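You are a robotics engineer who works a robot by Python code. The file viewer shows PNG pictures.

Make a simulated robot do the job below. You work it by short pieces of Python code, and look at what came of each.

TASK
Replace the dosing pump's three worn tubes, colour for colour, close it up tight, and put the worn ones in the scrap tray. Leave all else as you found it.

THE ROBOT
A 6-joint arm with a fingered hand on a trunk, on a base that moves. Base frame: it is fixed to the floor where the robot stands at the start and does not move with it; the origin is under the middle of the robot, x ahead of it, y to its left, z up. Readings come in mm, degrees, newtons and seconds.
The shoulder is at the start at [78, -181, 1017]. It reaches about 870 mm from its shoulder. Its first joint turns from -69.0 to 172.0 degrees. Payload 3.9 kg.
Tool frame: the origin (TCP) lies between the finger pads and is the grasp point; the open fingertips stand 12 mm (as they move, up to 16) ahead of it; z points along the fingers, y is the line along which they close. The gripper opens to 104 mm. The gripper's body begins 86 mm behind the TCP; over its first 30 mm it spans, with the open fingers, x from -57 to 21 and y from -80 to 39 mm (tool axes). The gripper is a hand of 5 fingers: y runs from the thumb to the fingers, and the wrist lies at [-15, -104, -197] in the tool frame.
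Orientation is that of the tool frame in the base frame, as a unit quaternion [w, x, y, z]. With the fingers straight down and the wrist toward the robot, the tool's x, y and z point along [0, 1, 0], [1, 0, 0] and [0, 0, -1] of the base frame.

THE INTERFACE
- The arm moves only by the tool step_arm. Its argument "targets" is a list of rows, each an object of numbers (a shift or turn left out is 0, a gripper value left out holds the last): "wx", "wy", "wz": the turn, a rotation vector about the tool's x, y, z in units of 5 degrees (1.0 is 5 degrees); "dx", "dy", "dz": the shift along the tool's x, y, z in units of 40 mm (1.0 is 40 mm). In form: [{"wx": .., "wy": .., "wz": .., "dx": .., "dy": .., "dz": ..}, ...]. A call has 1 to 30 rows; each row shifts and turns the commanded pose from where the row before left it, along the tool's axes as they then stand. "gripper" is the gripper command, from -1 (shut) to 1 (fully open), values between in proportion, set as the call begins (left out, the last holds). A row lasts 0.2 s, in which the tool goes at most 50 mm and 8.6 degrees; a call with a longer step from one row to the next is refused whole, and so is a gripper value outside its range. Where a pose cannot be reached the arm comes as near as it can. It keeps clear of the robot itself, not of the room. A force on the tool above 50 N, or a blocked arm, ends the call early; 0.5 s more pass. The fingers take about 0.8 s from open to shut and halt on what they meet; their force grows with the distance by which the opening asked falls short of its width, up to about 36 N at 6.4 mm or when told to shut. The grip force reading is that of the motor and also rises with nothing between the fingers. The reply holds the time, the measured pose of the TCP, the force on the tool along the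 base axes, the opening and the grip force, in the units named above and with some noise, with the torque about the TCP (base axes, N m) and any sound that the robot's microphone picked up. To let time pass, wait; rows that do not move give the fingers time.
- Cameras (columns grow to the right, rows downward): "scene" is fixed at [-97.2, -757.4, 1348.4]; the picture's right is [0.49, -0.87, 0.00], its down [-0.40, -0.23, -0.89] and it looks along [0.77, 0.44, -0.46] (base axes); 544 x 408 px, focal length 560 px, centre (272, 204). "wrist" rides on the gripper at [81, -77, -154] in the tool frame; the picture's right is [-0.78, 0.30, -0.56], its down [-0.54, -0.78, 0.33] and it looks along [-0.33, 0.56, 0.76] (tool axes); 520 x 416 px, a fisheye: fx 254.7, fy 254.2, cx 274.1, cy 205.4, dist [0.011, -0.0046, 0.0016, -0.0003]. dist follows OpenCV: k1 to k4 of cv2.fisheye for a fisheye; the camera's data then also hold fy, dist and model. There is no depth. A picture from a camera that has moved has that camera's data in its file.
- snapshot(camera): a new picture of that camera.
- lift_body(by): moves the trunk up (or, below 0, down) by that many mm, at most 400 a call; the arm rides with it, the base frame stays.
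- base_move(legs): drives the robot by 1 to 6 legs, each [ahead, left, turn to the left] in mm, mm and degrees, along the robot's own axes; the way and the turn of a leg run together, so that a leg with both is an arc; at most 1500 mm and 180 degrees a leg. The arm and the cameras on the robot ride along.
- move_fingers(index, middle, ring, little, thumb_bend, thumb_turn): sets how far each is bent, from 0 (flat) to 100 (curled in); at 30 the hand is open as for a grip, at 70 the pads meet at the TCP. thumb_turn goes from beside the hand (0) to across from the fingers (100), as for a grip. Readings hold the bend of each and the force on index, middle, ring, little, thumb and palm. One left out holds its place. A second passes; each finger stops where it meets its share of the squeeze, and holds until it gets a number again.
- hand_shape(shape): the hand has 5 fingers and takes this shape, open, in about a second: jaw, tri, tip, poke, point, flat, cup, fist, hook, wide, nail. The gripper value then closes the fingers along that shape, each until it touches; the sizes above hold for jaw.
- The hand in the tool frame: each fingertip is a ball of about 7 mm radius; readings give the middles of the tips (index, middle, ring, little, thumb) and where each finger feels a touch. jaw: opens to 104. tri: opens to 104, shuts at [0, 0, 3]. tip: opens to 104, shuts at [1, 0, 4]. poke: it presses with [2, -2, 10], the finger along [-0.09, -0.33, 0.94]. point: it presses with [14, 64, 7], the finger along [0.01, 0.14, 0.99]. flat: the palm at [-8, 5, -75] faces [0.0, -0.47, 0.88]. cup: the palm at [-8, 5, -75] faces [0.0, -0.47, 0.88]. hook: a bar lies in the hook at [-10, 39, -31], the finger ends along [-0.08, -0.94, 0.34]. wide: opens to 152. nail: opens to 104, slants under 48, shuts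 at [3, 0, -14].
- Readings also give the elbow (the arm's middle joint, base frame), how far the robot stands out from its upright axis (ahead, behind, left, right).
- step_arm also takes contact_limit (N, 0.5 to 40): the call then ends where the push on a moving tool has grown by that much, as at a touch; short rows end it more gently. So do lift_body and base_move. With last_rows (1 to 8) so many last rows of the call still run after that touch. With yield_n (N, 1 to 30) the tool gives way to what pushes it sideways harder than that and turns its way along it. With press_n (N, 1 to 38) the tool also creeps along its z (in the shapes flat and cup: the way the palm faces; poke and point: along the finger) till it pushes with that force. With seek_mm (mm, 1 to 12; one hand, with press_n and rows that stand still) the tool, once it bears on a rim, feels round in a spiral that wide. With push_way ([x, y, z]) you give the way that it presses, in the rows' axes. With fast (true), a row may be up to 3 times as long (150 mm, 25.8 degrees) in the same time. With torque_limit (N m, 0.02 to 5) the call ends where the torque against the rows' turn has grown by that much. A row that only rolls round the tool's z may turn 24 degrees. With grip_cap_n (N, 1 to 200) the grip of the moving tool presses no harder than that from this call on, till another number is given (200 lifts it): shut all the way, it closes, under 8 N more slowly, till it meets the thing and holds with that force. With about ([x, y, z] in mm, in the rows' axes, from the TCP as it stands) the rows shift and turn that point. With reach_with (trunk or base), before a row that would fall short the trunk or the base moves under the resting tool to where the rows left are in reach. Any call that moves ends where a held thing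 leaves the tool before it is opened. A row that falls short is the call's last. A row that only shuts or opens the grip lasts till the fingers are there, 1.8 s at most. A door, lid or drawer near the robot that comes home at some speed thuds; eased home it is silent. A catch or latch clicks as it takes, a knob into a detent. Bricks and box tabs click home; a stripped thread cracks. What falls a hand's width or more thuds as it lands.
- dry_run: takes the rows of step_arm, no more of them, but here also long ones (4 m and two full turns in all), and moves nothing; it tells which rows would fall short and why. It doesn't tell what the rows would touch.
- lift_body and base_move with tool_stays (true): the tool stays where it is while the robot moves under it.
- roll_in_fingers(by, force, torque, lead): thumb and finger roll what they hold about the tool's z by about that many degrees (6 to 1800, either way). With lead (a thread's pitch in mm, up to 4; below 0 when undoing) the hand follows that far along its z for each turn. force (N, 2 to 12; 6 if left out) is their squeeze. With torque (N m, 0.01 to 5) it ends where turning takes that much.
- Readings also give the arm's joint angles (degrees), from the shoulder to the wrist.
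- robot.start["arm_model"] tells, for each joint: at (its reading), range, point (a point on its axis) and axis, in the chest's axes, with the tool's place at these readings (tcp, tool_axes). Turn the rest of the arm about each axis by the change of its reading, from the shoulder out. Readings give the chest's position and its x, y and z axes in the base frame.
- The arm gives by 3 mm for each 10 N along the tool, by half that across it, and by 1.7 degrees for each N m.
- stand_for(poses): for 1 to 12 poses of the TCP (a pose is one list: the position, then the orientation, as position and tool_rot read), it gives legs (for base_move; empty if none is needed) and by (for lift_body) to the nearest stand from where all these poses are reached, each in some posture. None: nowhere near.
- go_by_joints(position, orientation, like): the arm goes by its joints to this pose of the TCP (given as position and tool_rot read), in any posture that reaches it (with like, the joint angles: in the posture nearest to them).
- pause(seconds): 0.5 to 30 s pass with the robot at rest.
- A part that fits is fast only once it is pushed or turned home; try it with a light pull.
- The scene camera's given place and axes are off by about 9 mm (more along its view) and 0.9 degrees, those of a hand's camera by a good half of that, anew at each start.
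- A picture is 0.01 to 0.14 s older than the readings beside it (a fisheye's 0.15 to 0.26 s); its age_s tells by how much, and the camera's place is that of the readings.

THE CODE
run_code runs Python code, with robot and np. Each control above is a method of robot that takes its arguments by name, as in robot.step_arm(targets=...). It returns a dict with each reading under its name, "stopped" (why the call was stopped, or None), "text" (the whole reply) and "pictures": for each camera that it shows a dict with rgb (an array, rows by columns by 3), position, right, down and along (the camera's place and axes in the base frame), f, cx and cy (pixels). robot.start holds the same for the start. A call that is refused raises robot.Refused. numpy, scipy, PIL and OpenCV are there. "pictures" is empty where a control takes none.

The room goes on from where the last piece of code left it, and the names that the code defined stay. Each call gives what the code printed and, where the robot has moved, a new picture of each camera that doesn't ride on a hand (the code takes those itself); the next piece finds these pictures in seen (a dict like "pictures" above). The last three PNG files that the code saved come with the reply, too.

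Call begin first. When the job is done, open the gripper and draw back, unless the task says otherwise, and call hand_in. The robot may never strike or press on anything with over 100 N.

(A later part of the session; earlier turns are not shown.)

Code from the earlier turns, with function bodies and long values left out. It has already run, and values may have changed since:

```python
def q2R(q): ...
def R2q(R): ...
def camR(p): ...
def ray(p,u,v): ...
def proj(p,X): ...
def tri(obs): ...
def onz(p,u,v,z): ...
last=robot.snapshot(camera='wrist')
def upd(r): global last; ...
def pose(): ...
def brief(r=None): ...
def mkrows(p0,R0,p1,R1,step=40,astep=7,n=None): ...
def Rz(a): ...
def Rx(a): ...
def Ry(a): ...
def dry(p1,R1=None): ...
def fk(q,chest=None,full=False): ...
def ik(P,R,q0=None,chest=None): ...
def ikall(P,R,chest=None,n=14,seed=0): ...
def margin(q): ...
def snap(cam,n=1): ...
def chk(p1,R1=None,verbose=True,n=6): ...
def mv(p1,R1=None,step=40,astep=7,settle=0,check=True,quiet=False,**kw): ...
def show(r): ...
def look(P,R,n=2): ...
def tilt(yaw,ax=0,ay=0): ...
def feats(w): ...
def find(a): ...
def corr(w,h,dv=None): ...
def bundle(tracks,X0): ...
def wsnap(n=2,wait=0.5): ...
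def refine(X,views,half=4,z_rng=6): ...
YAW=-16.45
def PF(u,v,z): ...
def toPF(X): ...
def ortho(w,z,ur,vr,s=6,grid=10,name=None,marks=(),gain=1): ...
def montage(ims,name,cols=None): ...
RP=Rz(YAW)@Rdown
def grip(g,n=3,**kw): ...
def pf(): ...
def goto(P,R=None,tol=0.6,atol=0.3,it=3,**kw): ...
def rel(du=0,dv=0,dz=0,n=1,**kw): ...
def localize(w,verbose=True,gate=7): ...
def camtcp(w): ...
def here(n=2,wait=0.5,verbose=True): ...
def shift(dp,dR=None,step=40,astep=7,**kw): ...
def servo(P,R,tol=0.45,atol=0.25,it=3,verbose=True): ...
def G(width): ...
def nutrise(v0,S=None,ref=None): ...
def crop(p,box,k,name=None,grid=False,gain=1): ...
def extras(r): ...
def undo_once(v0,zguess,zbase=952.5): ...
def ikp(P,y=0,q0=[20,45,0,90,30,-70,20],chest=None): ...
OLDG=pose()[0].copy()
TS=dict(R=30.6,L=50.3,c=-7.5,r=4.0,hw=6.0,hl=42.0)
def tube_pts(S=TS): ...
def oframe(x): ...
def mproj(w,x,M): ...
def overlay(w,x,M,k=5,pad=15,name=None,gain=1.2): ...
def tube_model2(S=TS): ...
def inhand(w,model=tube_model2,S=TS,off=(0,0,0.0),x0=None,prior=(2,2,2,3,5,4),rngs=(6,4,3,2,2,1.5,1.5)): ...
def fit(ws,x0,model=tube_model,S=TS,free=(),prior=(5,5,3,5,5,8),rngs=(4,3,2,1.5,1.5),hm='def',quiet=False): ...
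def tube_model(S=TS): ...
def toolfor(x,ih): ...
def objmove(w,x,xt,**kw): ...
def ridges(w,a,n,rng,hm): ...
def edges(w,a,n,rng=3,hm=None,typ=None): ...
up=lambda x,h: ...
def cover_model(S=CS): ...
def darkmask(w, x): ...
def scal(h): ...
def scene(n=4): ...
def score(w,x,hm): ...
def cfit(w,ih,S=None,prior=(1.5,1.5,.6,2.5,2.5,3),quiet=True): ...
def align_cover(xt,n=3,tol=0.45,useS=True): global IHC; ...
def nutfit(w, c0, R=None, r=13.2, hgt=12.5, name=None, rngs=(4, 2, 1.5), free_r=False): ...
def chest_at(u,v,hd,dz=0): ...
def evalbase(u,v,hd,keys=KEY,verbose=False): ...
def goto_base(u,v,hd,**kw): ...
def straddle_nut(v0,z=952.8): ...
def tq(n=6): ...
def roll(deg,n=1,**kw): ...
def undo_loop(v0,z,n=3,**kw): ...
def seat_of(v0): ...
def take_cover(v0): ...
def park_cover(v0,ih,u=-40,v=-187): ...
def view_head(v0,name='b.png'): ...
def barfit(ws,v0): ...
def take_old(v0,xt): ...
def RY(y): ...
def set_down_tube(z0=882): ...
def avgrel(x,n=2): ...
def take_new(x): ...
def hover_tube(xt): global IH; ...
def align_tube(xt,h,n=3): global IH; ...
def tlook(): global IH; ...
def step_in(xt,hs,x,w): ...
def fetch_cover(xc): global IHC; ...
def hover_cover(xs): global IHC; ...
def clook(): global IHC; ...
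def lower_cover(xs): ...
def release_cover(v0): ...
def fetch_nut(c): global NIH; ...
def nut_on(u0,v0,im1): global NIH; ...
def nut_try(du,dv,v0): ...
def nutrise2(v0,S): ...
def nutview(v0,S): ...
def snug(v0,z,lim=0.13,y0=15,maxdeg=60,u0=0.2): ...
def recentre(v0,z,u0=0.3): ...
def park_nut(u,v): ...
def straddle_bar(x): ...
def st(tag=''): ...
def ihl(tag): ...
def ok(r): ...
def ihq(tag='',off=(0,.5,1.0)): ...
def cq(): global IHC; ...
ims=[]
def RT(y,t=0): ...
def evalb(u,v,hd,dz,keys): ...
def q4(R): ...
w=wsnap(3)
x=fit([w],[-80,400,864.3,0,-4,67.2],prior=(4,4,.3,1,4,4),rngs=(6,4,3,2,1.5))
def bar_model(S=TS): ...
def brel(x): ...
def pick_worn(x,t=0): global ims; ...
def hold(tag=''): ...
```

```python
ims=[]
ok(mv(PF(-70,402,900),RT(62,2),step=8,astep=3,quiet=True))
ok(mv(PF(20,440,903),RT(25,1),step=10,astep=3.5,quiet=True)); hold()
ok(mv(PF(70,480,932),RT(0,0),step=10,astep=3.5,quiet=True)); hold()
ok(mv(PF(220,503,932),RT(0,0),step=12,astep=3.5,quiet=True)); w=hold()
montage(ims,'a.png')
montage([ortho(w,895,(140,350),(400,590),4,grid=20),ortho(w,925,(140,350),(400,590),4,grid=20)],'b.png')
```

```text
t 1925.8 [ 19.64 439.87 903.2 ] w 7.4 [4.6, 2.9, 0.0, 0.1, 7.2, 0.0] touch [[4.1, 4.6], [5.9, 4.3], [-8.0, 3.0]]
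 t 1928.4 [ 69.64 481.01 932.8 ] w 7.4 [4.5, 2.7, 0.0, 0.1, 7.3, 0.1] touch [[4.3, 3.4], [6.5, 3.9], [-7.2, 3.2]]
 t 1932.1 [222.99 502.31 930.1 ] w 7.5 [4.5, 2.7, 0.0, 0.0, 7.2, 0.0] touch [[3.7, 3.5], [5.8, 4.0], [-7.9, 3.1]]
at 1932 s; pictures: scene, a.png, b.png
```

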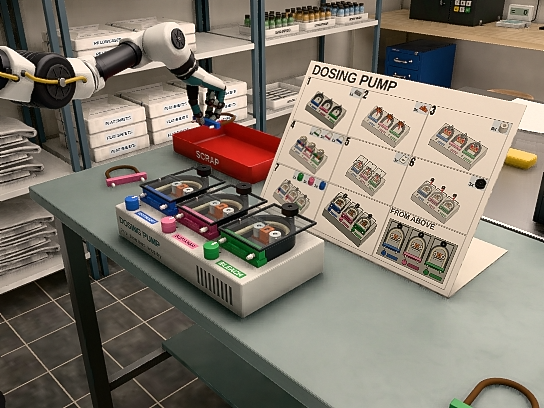

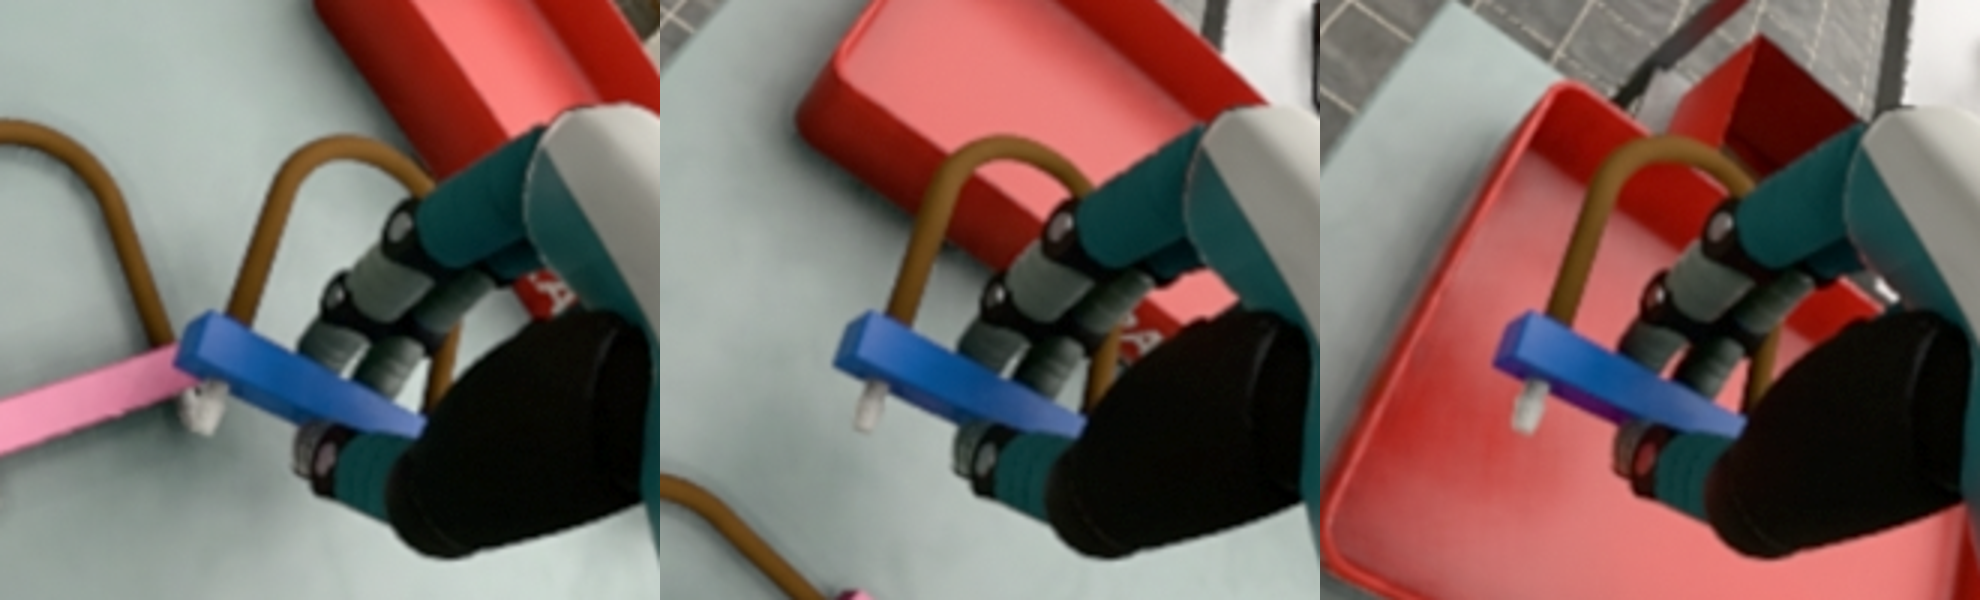

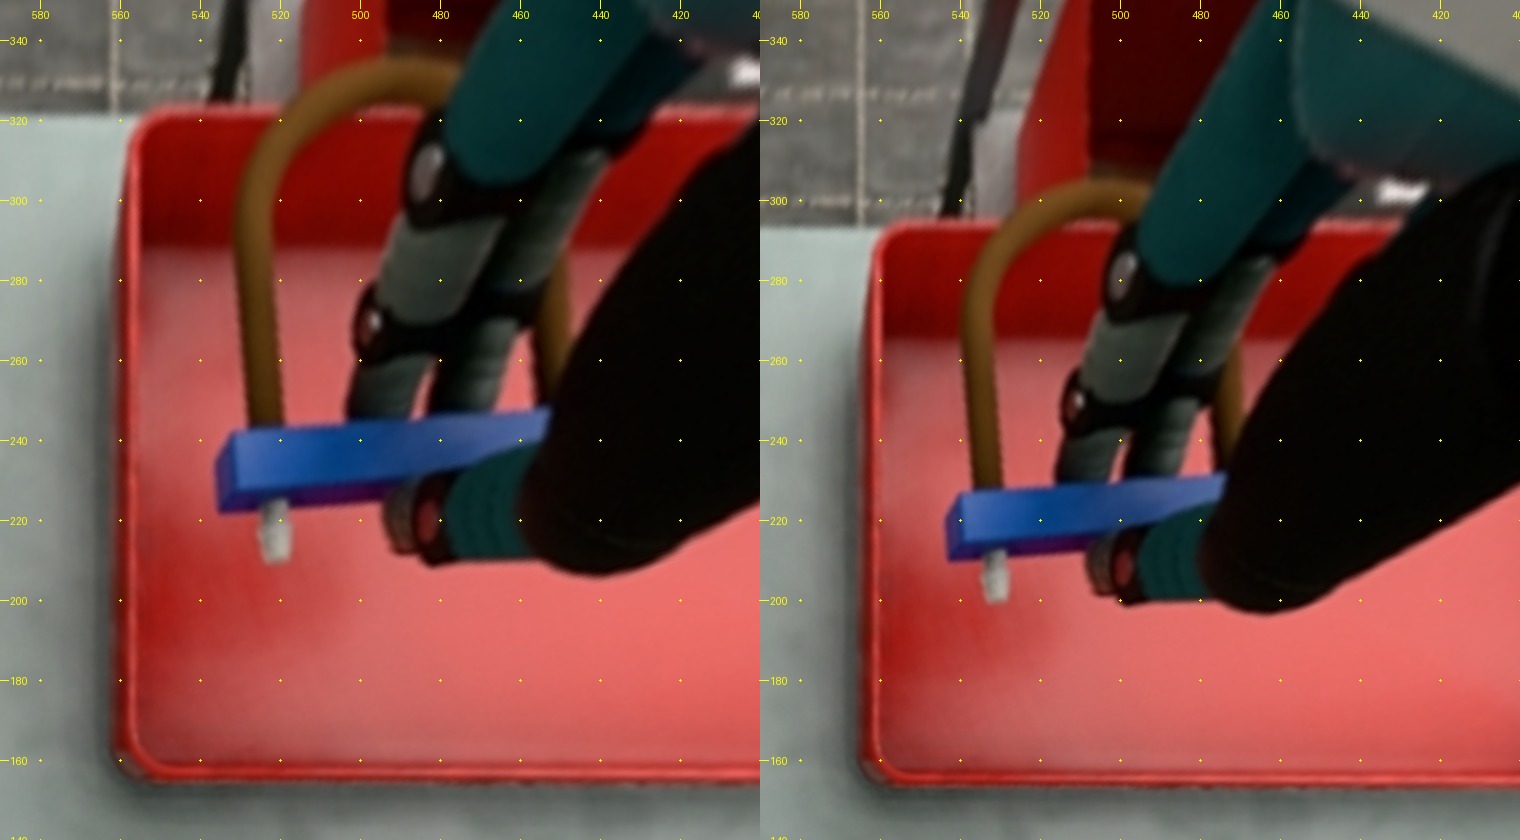

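```python
def put_down(z0):
    global ims
    r=shift(np.array([0,0,880.-z0]),step=4,contact_limit=2); brief(); ims=[]; hold('in')
    assert not r['stopped']
    r=shift(np.array([0,0,-20.]),step=1.5,contact_limit=2); brief(); hold('down')
    assert r['stopped'] and pose()[0][2]<874
    grip(G(20),3); r=shift(np.array([0,0,65.]),step=6)
    w=wsnap(3); ims.append(crop(w,(160,120,380,320),3,gain=1.2)); montage(ims,'a.png'); return w
shift(Rz(YAW)@np.array([-4.,1,0]),Rz(-3),step=4)
w=put_down(pose()[0][2])
montage([ortho(w,858,(140,350),(380,590),4,grid=20)],'b.png')
```

```text
t 1936.6 pos [944.8, 25.8, 879.8] F [-0.1, 0.1, -0.2] T [0.01, -0.01, 0.02] w 7.0 ff [4.1, 2.8, 0.0, 0.1, 6.9, 0.0] stop None
in t 1937.1 [217.99 502.29 879.6 ] w 7.0 [4.2, 2.8, 0.1, 0.1, 7.0, 0.0] touch [[3.8, 5.2], [5.3, 4.2], [-8.3, 2.9]]
  >> ["stopped in row 12: the force on the tool changed by as much as was asked; the commanded pose now lies on the row's line, as far along as the tool got"]
t 1940.0 pos [943.2, 25.1, 866.6] F [0.4, 0.7, 1.5] T [-0.02, -0.01, 0.02] w 6.9 ff [4.3, 3.2, 0.0, 0.1, 7.1, 0.0] stop stopped in row 12: the force on the tool changed by as much as was asked; the commanded pose now lies on the row's line, as far along as the tool got
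down t 1940.6 [216.54 501.55 866.6 ] w 6.9 [4.3, 3.1, 0.0, 0.0, 7.1, 0.1] touch [[3.6, 4.7], [5.3, 3.6], [-7.8, 3.1]]
at 1945 s; pictures: scene, a.png, b.png
```

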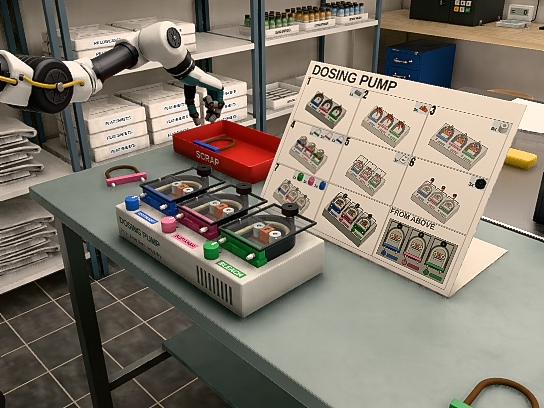

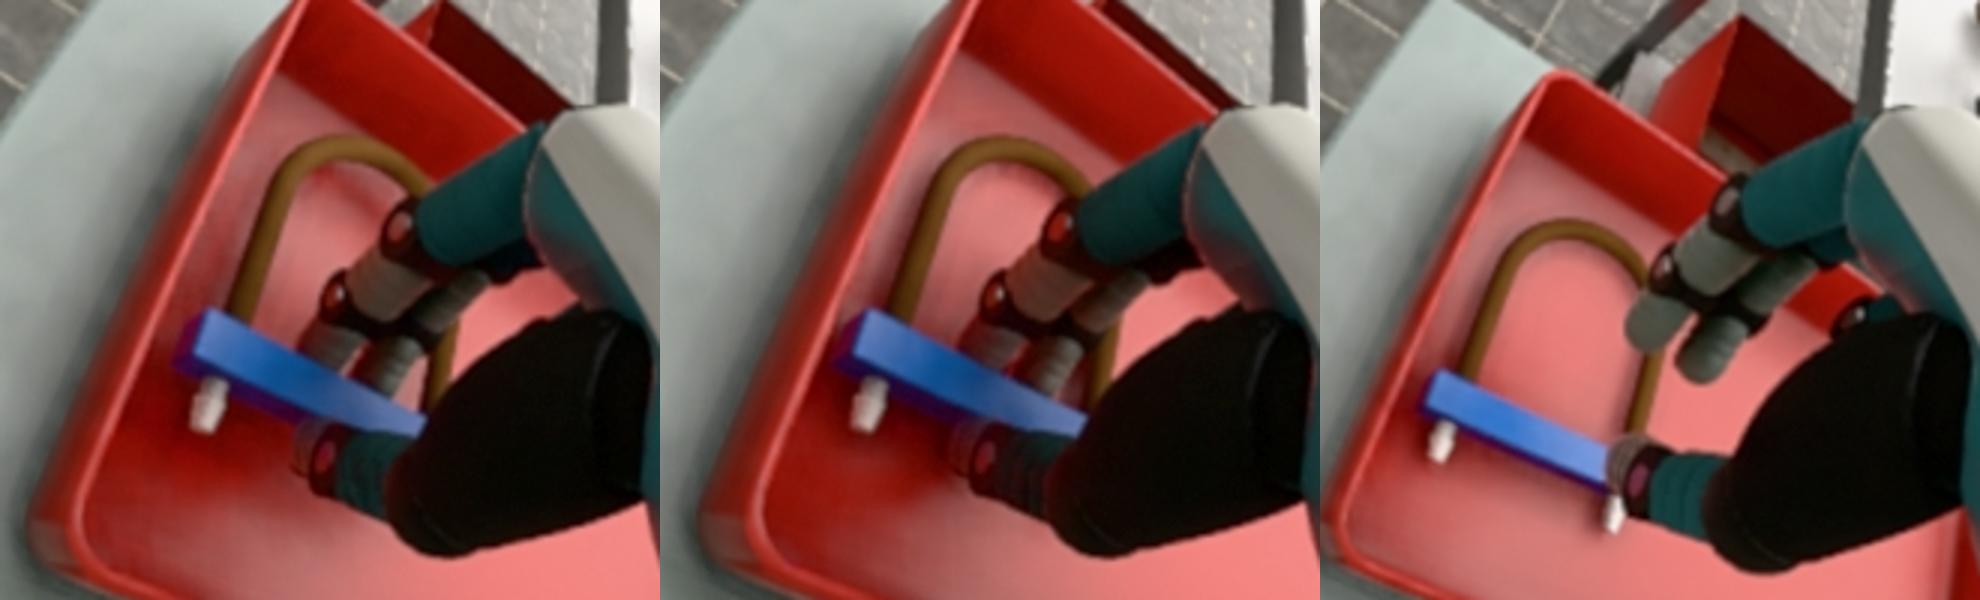

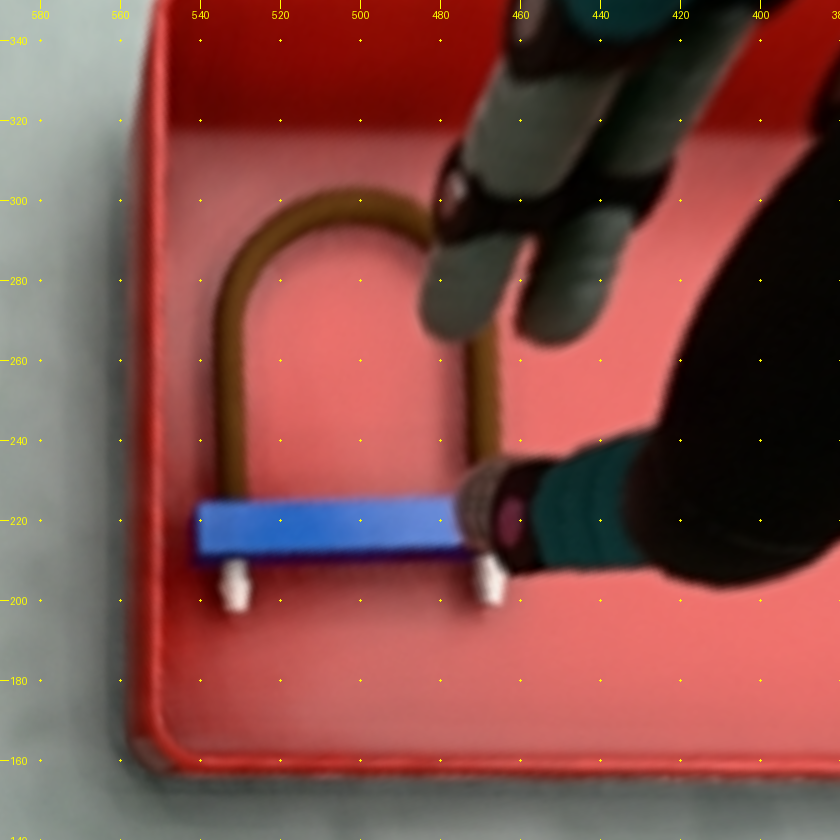

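```python
mv(PF(70,480,935),RY(20),step=20,quiet=True)
mv(PF(-21,477,925),RY(73),step=15,quiet=True); mv(PF(-21,477,900),RY(73),step=10,quiet=True)
w=wsnap(3)
x=fit([w],[-21,477,864.3,0,0,73],bar_model,prior=(4,4,.1,.1,.1,4),rngs=(6,4,3,2,1.5))
montage([overlay(w,x,tube_model(),k=5)],'b.png')
pick_worn(x,1.5)
```

```text
fit [-20.36 475.71 864.3   -0.    -0.    73.57] n 9 med px 0.08
bar [-19.35 479.02 864.3    0.    -0.    72.85] rel [  1.87   2.7  -37.63]
bar [-20.29 477.92 864.3    0.    -0.    72.46] rel [ -0.16   0.28 -17.53]
  >> ["stopped in row 15: the force on the tool changed by as much as was asked; the commanded pose now lies on the row's line, as far along as the tool got"]
t 1958.9 pos [710.7, 70.5, 863.1] F [0.5, -0.5, 1.7] T [0.02, -0.01, 0.0] w 20.7 ff [0.1, 0.0, 0.1, 0.0, 0.1, 0.0] stop stopped in row 15: the force on the tool changed by as much as was asked; the commanded pose now lies on the row's line, as far along as the tool got
bar [-20.96 478.32 864.3    0.    -0.    72.43] rel [-0.41 -0.82  1.92] [0.17, 0.05, 0.71]
grip t 1962.1 [-19.84 479.3  863.7 ] w 5.2 [4.5, 3.2, 0.1, 0.0, 8.1, 0.1] touch [[5.5, 5.4], [6.0, 4.4], [-7.8, 3.7]]
lift t 1963.9 [-19.89 481.58 874.6 ] w 5.2 [4.0, 3.6, 0.1, 0.0, 7.6, 0.0] touch [[5.0, 4.3], [5.7, 4.3], [-6.9, 4.8]]
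lift t 1965.3 [-19.72 479.96 882.6 ] w 4.2 [4.2, 3.6, 0.0, 0.0, 7.8, 0.0] touch [[4.7, 4.1], [4.0, 4.2], [-6.7, 3.7]]
at 1965 s; pictures: scene, b.png, a.png
```

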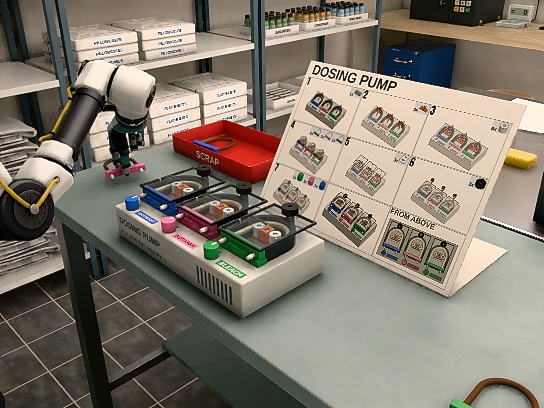

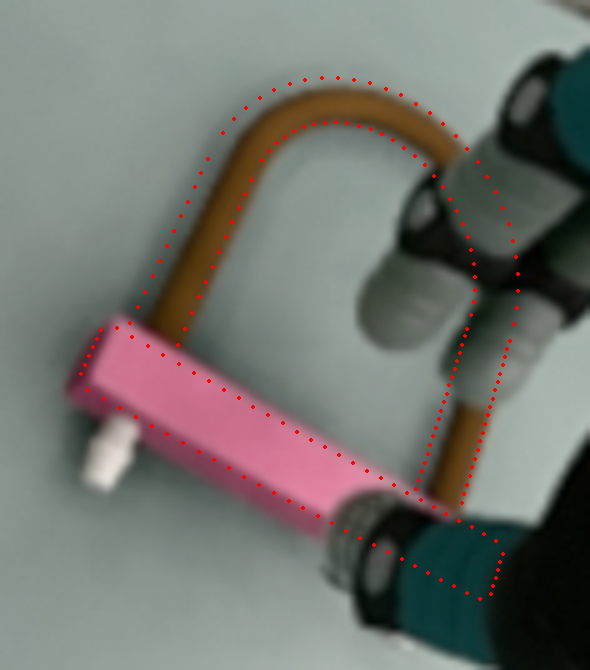

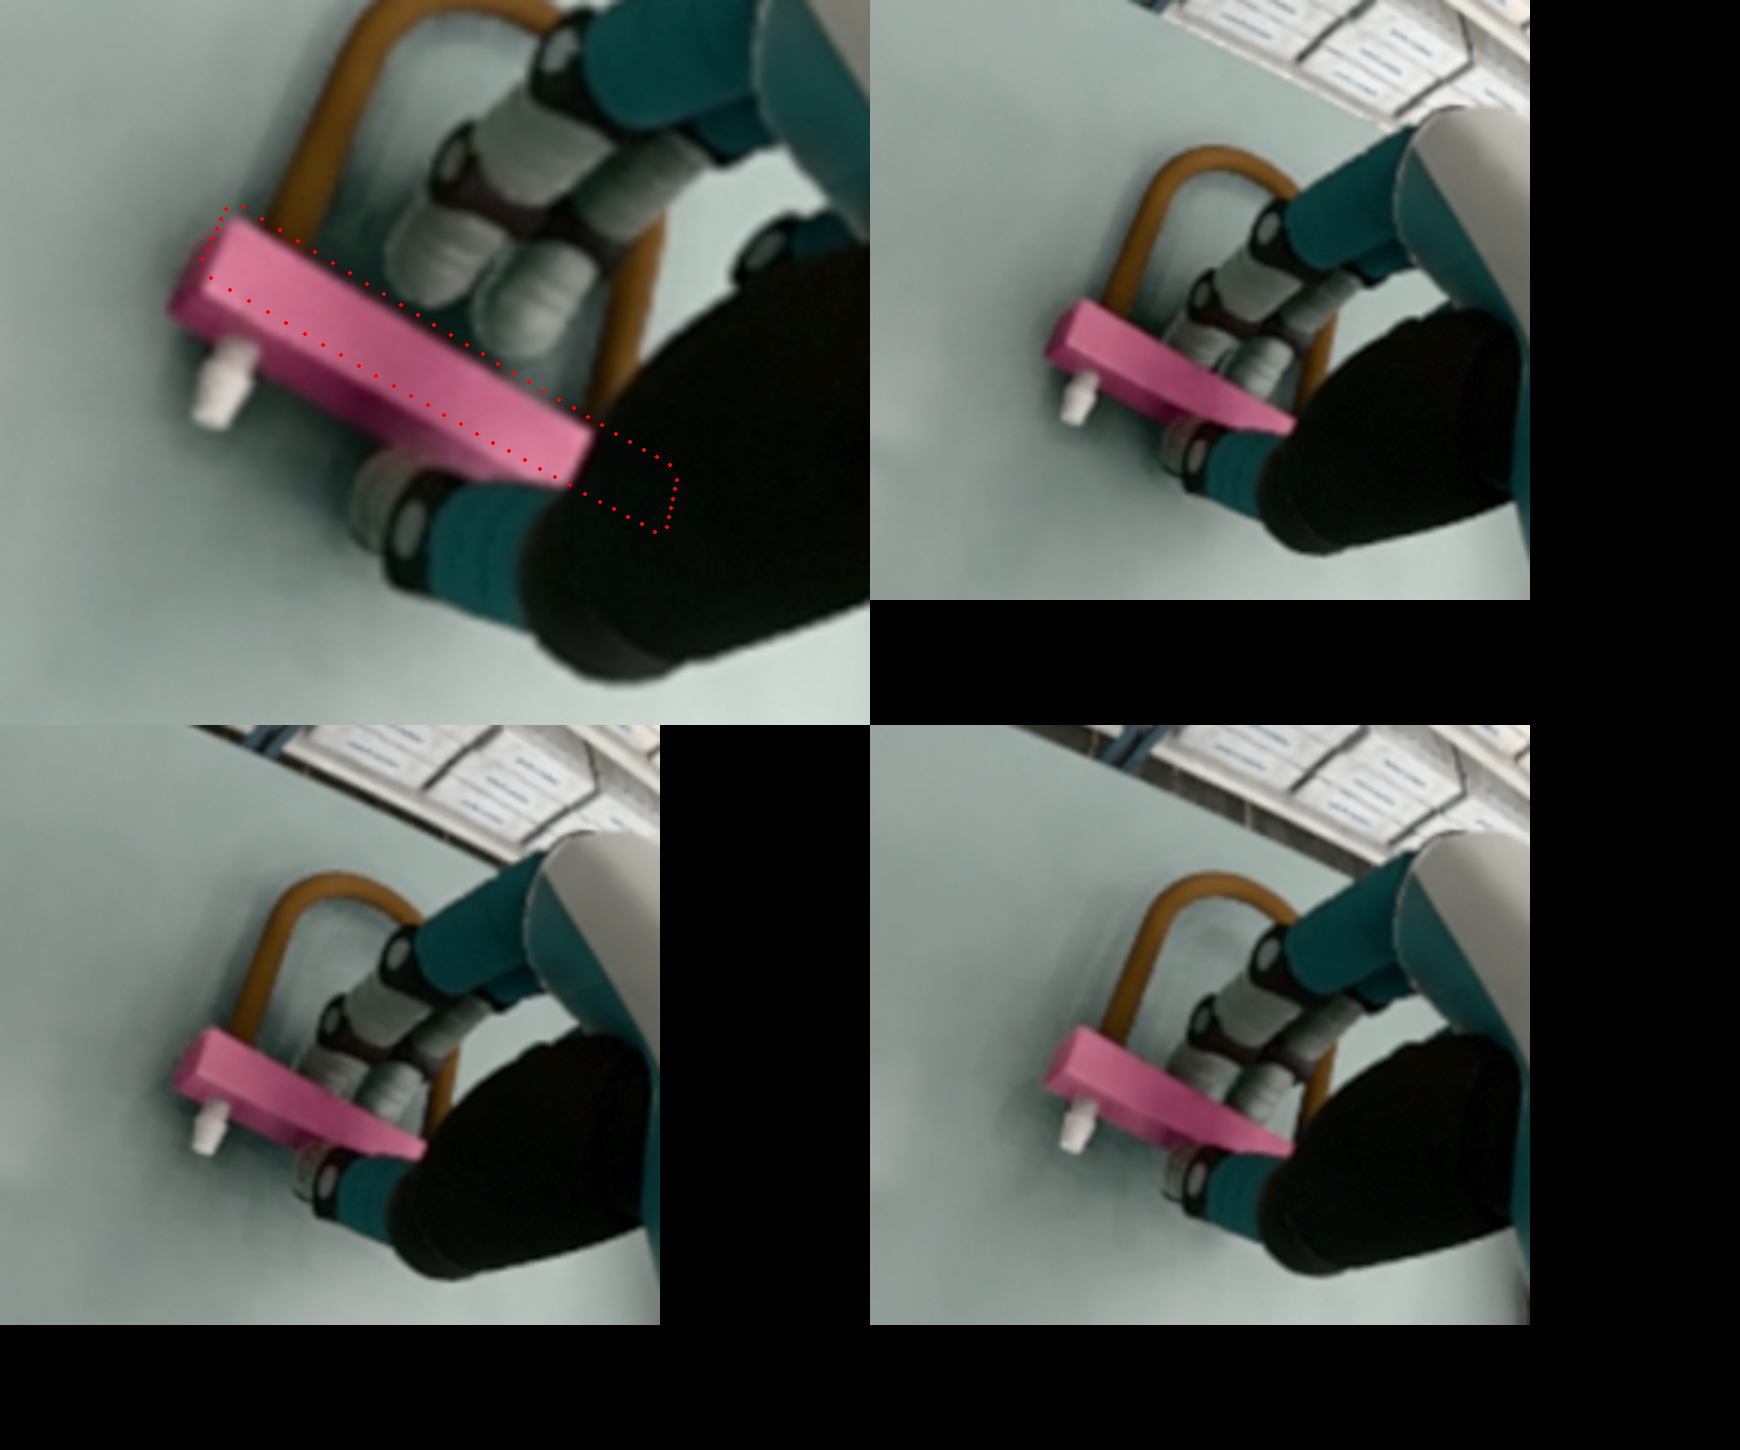

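```python
ims=[]
ok(mv(PF(20,440,888),RT(30,1.5),step=8,astep=3.5,quiet=True)); hold()
ok(mv(PF(50,415,890),RT(0,1.5),step=8,astep=3.5,quiet=True))
ok(mv(PF(60,412,932),RT(0,1.5),step=8,astep=3.5,quiet=True)); hold()
ok(mv(PF(215,411,932),RT(0,1.5),step=12,astep=3.5,quiet=True)); w=hold()
montage(ims,'a.png')
montage([ortho(w,860,(140,350),(330,560),4,grid=20),ortho(w,925,(140,350),(330,560),4,grid=20)],'b.png')
```

```text
t 1968.9 [ 18.93 439.45 888.6 ] w 5.1 [4.6, 3.3, 0.0, 0.0, 7.9, 0.0] touch [[5.3, 3.5], [4.5, 3.3], [-6.5, 3.9]]
 t 1973.2 [ 59.96 411.73 932.5 ] w 5.6 [4.1, 3.7, 0.0, 0.0, 8.0, 0.1] touch [[5.0, 4.1], [5.7, 3.9], [-6.7, 4.4]]
 t 1976.9 [215.09 411.45 933.4 ] w 7.0 [4.1, 4.0, 0.0, 0.0, 8.1, 0.0] touch [[6.4, 3.0], [5.3, 2.9], [-8.4, 3.1]]
at 1977 s; pictures: scene, a.png, b.png
```

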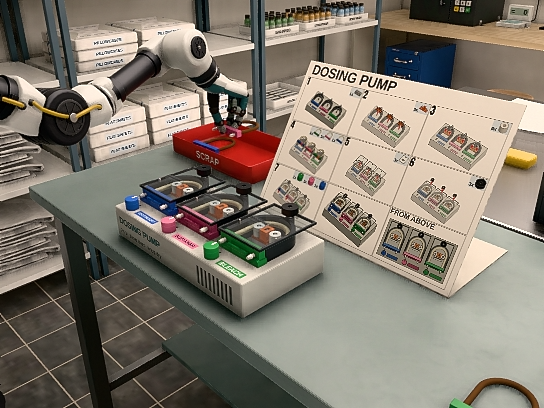

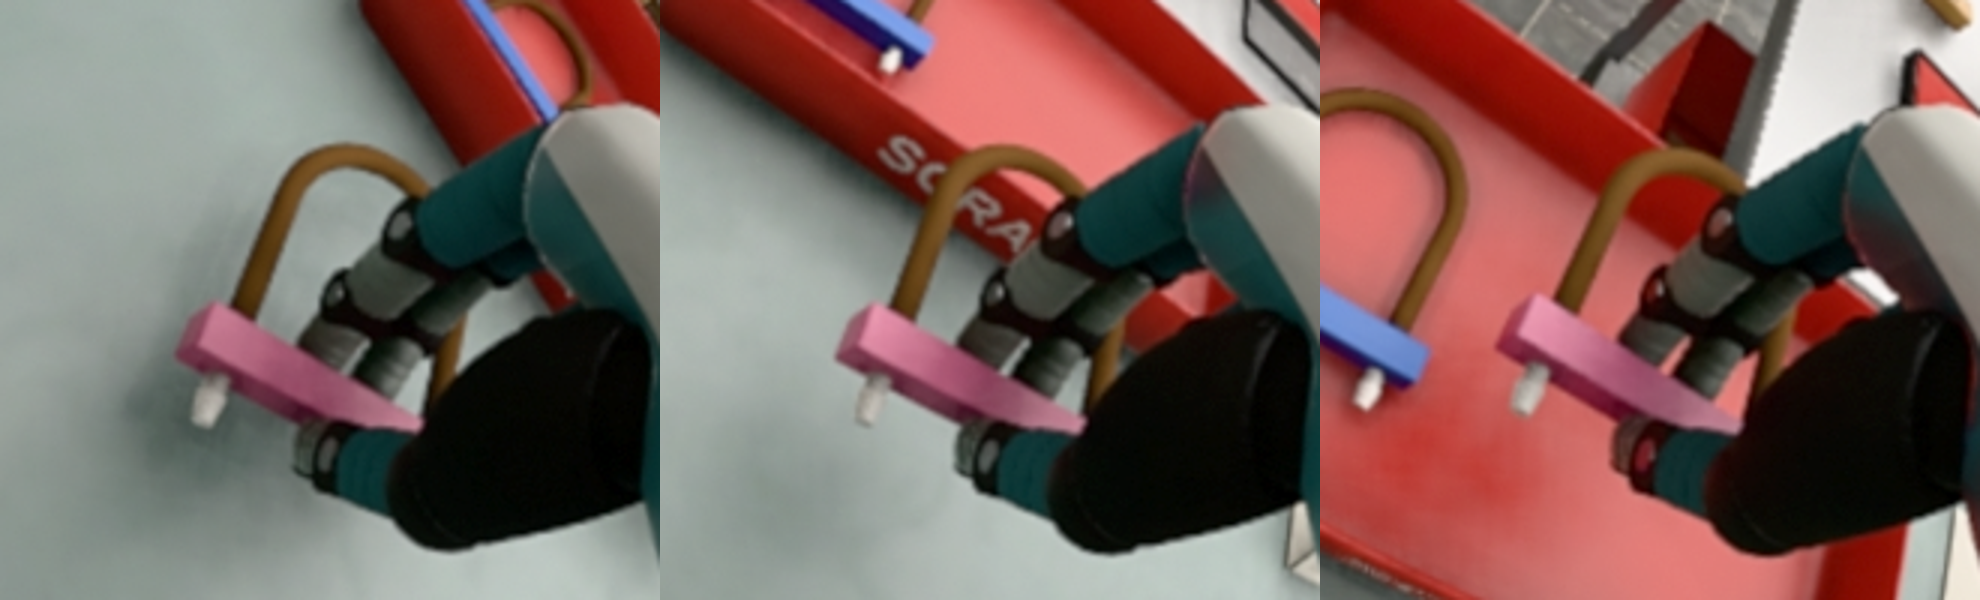

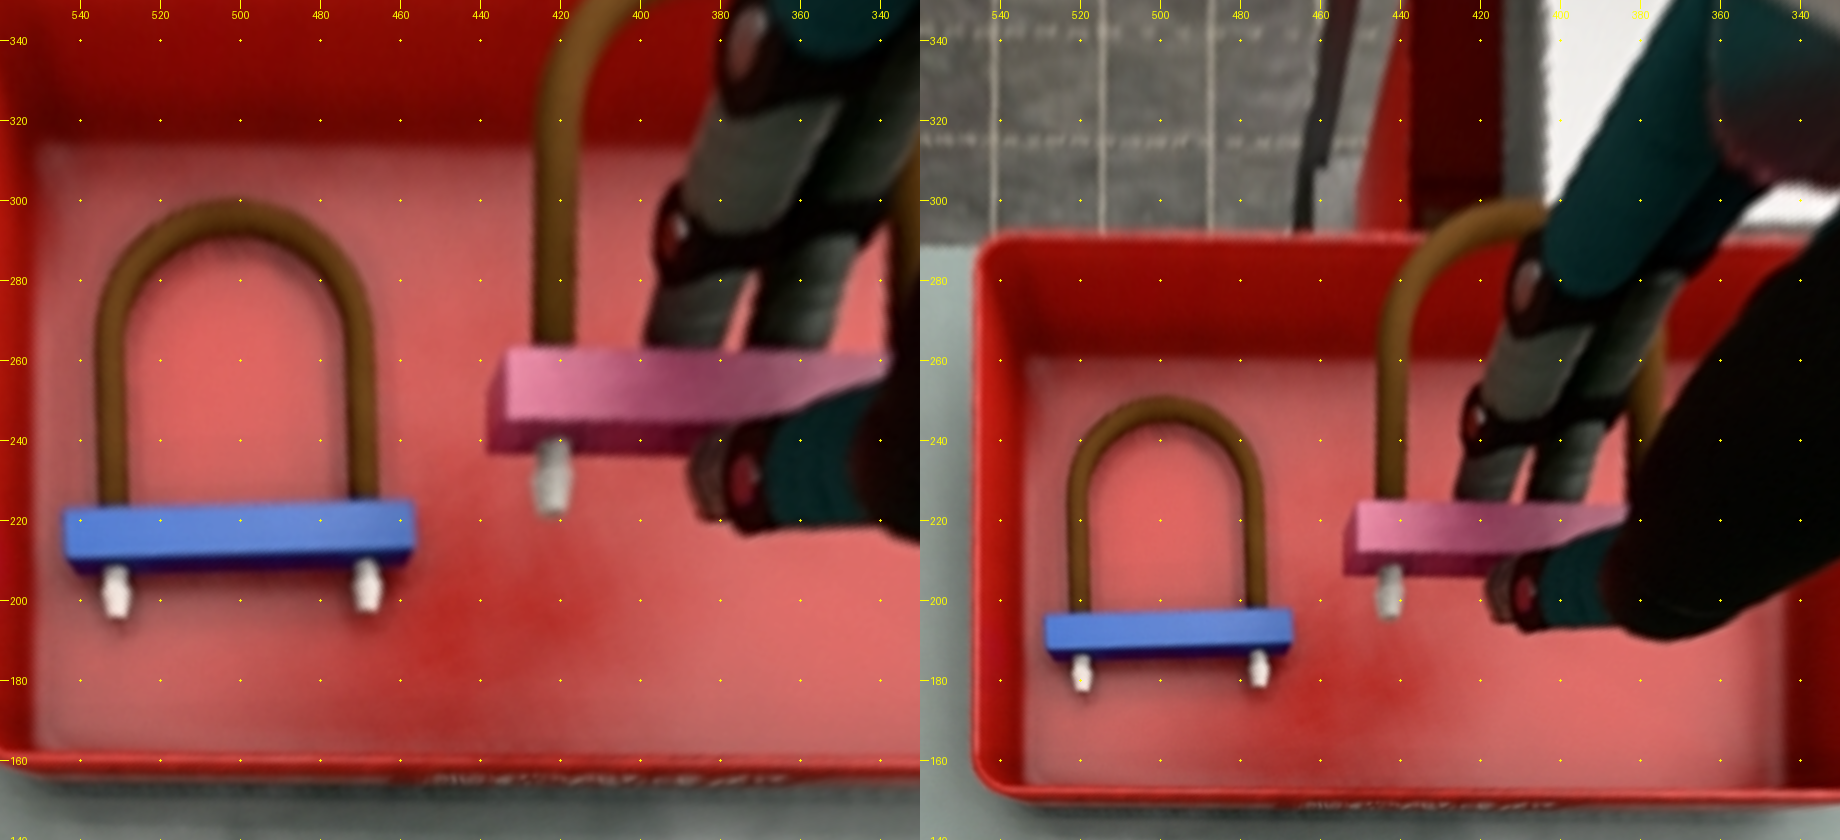

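```python
w=put_down(pose()[0][2])
montage([ortho(w,860,(140,350),(260,570),4,grid=20)],'b.png')
```

```text
t 1980.2 pos [915.5, -59.1, 879.6] F [0.1, -0.1, -0.1] T [-0.01, 0.02, 0.01] w 6.2 ff [3.8, 4.3, 0.0, 0.0, 8.1, 0.0] stop None
in t 1980.7 [213.88 413.07 879.5 ] w 6.2 [3.8, 4.3, 0.1, 0.1, 8.0, 0.0] touch [[4.6, 4.3], [4.6, 2.8], [-6.7, 2.8]]
  >> ["stopped in row 11: the force on the tool changed by as much as was asked; the commanded pose now lies on the row's line, as far along as the tool got"]
t 1983.4 pos [916.8, -60.5, 867.3] F [0.2, -0.4, 1.5] T [-0.01, 0.0, 0.01] w 6.6 ff [3.8, 4.3, 0.0, 0.1, 9.4, 0.0] stop stopped in row 11: the force on the tool changed by as much as was asked; the commanded pose now lies on the row's line, as far along as the tool got
down t 1983.9 [215.14 411.99 867.4 ] w 6.7 [3.9, 4.4, 0.0, 0.0, 9.0, 0.1] touch [[4.9, 3.9], [5.1, 2.6], [-8.1, 3.9]]
at 1989 s; pictures: scene, a.png, b.png
```

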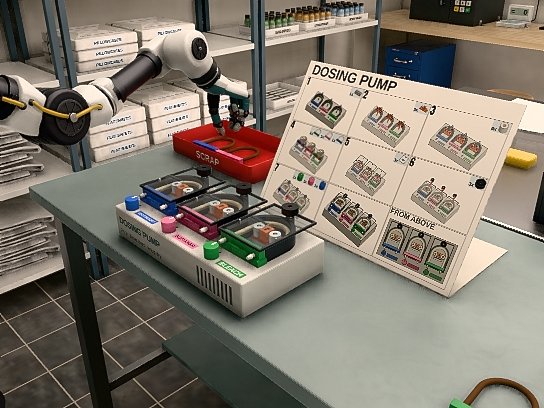

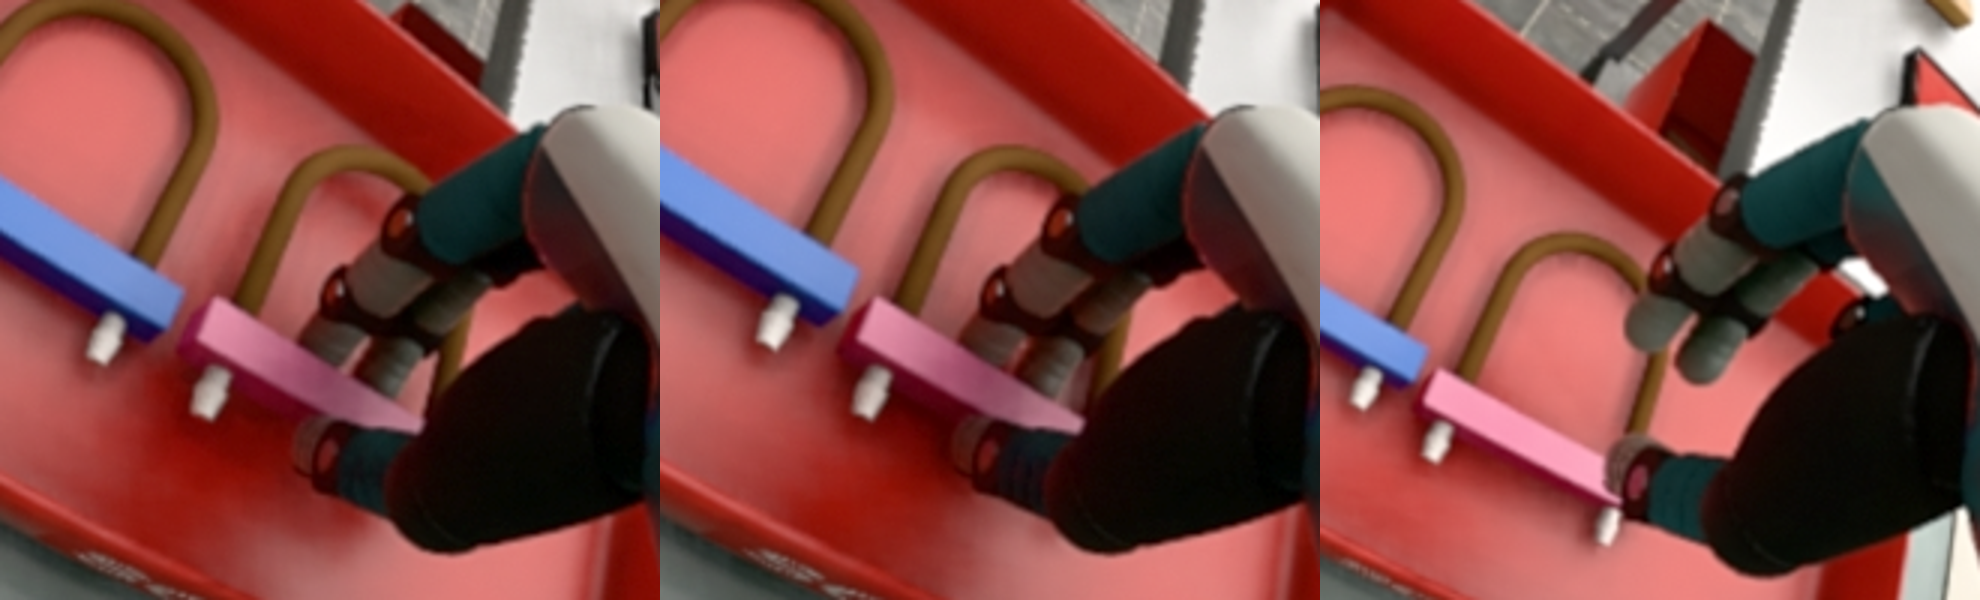

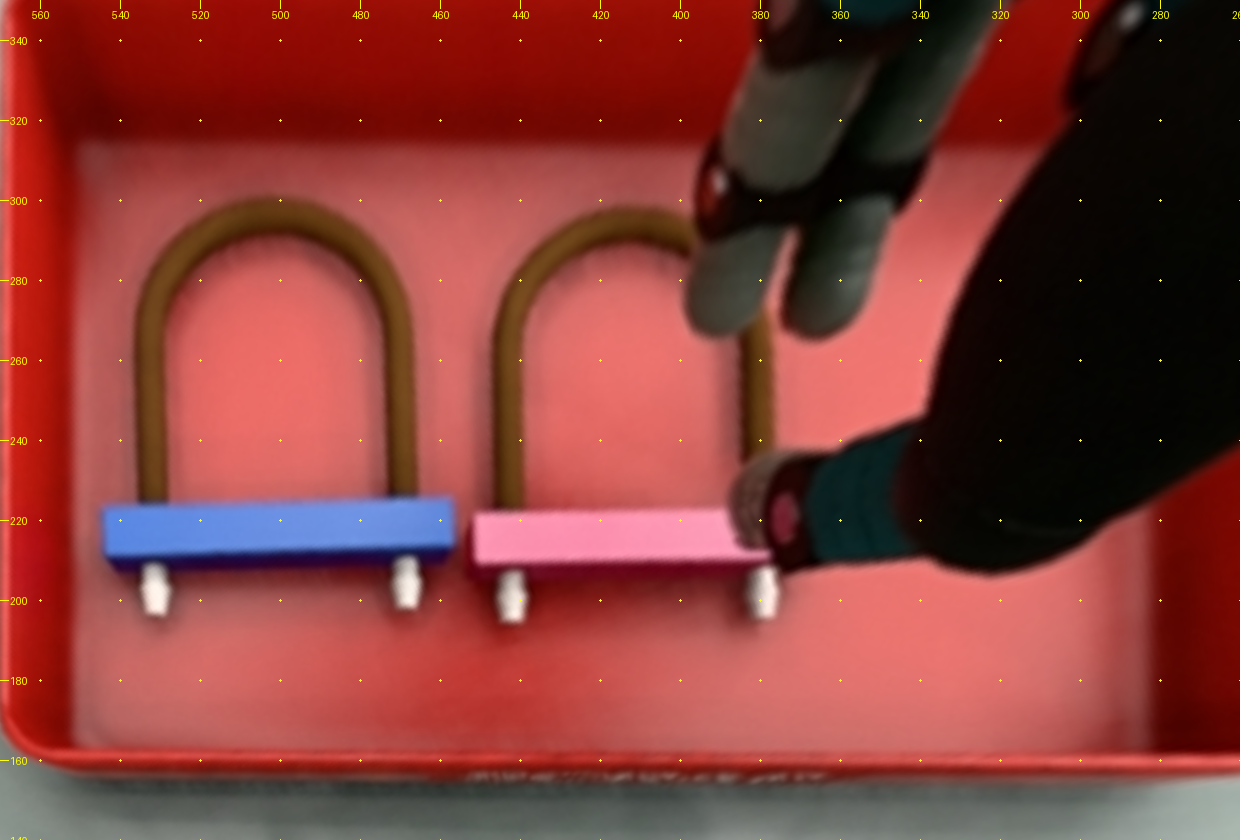

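```python
print(toPF(OLDG))
K4=[((-91,-390,862),3,0),((-91,-390,905),3,0),((-45,-190,900),0,0),((-35,-187,965),0,0),((-30,-120,990),0,0),((-45,100,990),0,0),((-45,300,990),0,0),((-40,360,900),30,0)]
for u,v,hd in ((-681,210,16.5),(-660,150,10),(-640,150,0),(-620,180,0),(-600,200,0),(-620,120,5),(-640,200,5)):
    print(u,v,hd,evalb(u,v,hd,0,K4))
```

```text
[ -88.93 -390.26  863.5 ]
-681 210 16.5 [(32, 34), (45, 47), (51, 83), (43, 86), (33, 92), (20, 96), (1, 73), (4, 61)]
-660 150 10 [(59, 65), (56, 71), (40, 89), (31, 91), (24, 94), (8, 90), (-77, 50), (-53, 2)]
-640 150 0 [(51, 61), (46, 67), (37, 84), (28, 86), (23, 89), (-24, 84), (-148, 2), (-126, 2)]
-620 180 0 [(52, 59), (47, 65), (37, 87), (28, 90), (22, 94), (-12, 92), (-146, 53), (-118, 2)]
-600 200 0 [(53, 60), (48, 66), (38, 91), (28, 94), (20, 98), (-6, 98), (-144, 68), (-124, 46)]
-620 120 5 [(57, 80), (54, 85), (34, 96), (25, 99), (19, 100), (-27, 90), (-147, 2), (-122, 2)]
-640 200 5 [(47, 49), (50, 57), (41, 85), (32, 87), (24, 93), (8, 94), (-93, 62), (-73, 44)]
at 1989 s; pictures: none, as the robot has not moved
```

```python
mv(PF(100,430,1000),RY(0),step=20,quiet=True); mv(PF(50,480,1000),RY(10),step=25,quiet=True)
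goto_base(-657,205,15)
print(pf(),last['joint angles'])
mv(PF(-30,-120,992),RP,step=25,quiet=True); mv(PF(-35,-200,960),RP,step=20,quiet=True); mv(PF(-75,-370,925),RY(3),step=20)
w=wsnap(3)
montage([crop(w,(0,0,520,416),2),ortho(w,860,(-190,60),(-520,-280),3.3,grid=20)],'a.png')
```

```text
t 1994.9 pos [569.0, -272.2, 1002.0] F [0.1, -0.4, -0.1] T [0.01, 0.0, 0.01] w 19.8 ff [0.0, 0.0, 0.0, 0.0, 0.0, 0.0] stop None
base at [-657.39  202.64    0.  ] 14.95
(array([ -57.97,  110.51, 1002.  ]), array([0.02, 0.41, 1.34])) [35.5, -1.7, 0.0, 102.6, -9.8, -100.4, 9.0]
t 2001.9 pos [415.2, -728.5, 928.1] F [0.0, 0.8, -0.6] T [0.0, -0.02, 0.01] w 19.8 ff [0.0, 0.0, 0.0, 0.0, 0.0, 0.0] stop None
at 2002 s; pictures: scene
```

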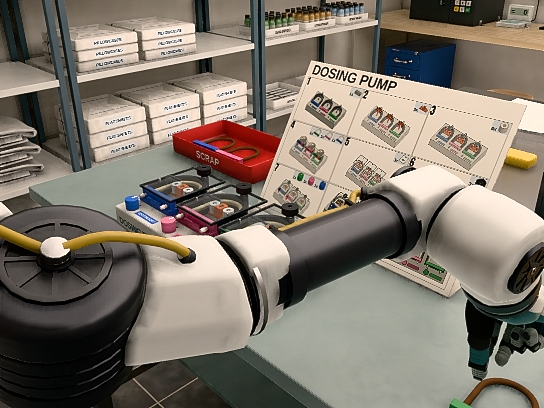

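```python
x=fit([w],[-90,-390,864.3,0,0,3],bar_model,prior=(4,4,.1,.1,.1,4),rngs=(6,4,3,2,1.5))
montage([overlay(w,x,tube_model(),k=6,pad=30),ortho(w,860,(-190,60),(-520,-280),3.3,grid=20)],'a.png')
```

```text
fit [ -91.08 -387.42  864.3    -0.     -0.      3.44] n 36 med px 0.16
at 2002 s; pictures: a.png
```

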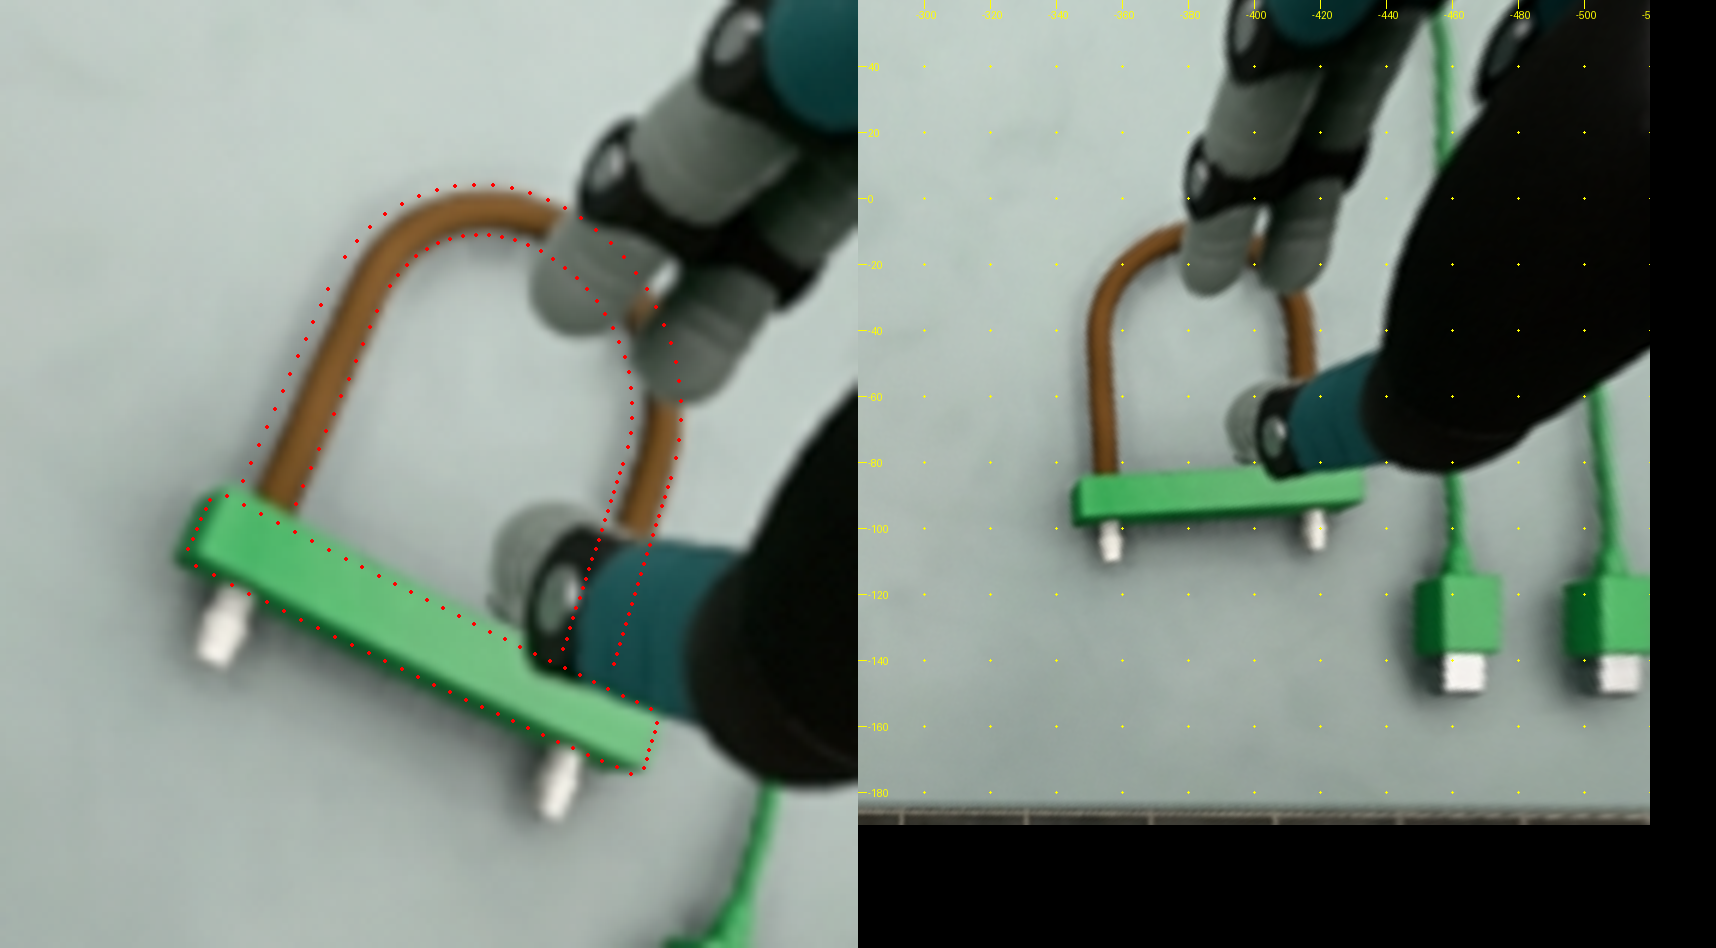

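```python
mv(PF(-90.5,-387.5,900),RY(3),step=10,quiet=True)
pick_worn([-90.5,-387.5,864.3,0,0,3],1.5)
```

```text
bar [ -92.9  -389.08  864.3     0.     -0.      2.72] rel [ -3.29  -1.39 -35.84]
bar [ -92.97 -387.97  864.3    -0.     -0.      2.62] rel [ -0.47   0.5  -17.18]
  >> ["stopped in row 15: the force on the tool changed by as much as was asked; the commanded pose now lies on the row's line, as far along as the tool got"]
t 2010.8 pos [394.4, -740.5, 862.0] F [0.4, 0.1, 0.9] T [0.04, 0.0, 0.02] w 21.7 ff [0.0, 0.1, 0.1, 0.0, 1.1, 0.0] stop stopped in row 15: the force on the tool changed by as much as was asked; the commanded pose now lies on the row's line, as far along as the tool got
bar [ -92.72 -389.01  864.3     0.     -0.      2.08] rel [-0.27 -0.35  1.38] [-0.26, 0.36, 1.23]
grip t 2014.3 [ -93.84 -388.79  863.3 ] w 7.9 [3.8, 3.1, 0.0, 0.0, 7.6, 0.0] touch [[5.1, 4.4], [5.6, 4.0], [-8.5, 3.8]]
lift t 2016.4 [ -94.3  -389.03  873.8 ] w 7.9 [3.7, 3.1, 0.1, 0.0, 6.7, 0.1] touch [[5.1, 4.1], [5.0, 4.4], [-6.6, 3.6]]
lift t 2017.6 [ -92.92 -389.45  883.1 ] w 7.9 [3.7, 3.1, 0.0, 0.1, 6.8, 0.0] touch [[5.1, 3.5], [4.4, 3.7], [-6.7, 3.0]]
at 2018 s; pictures: scene, a.png
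```

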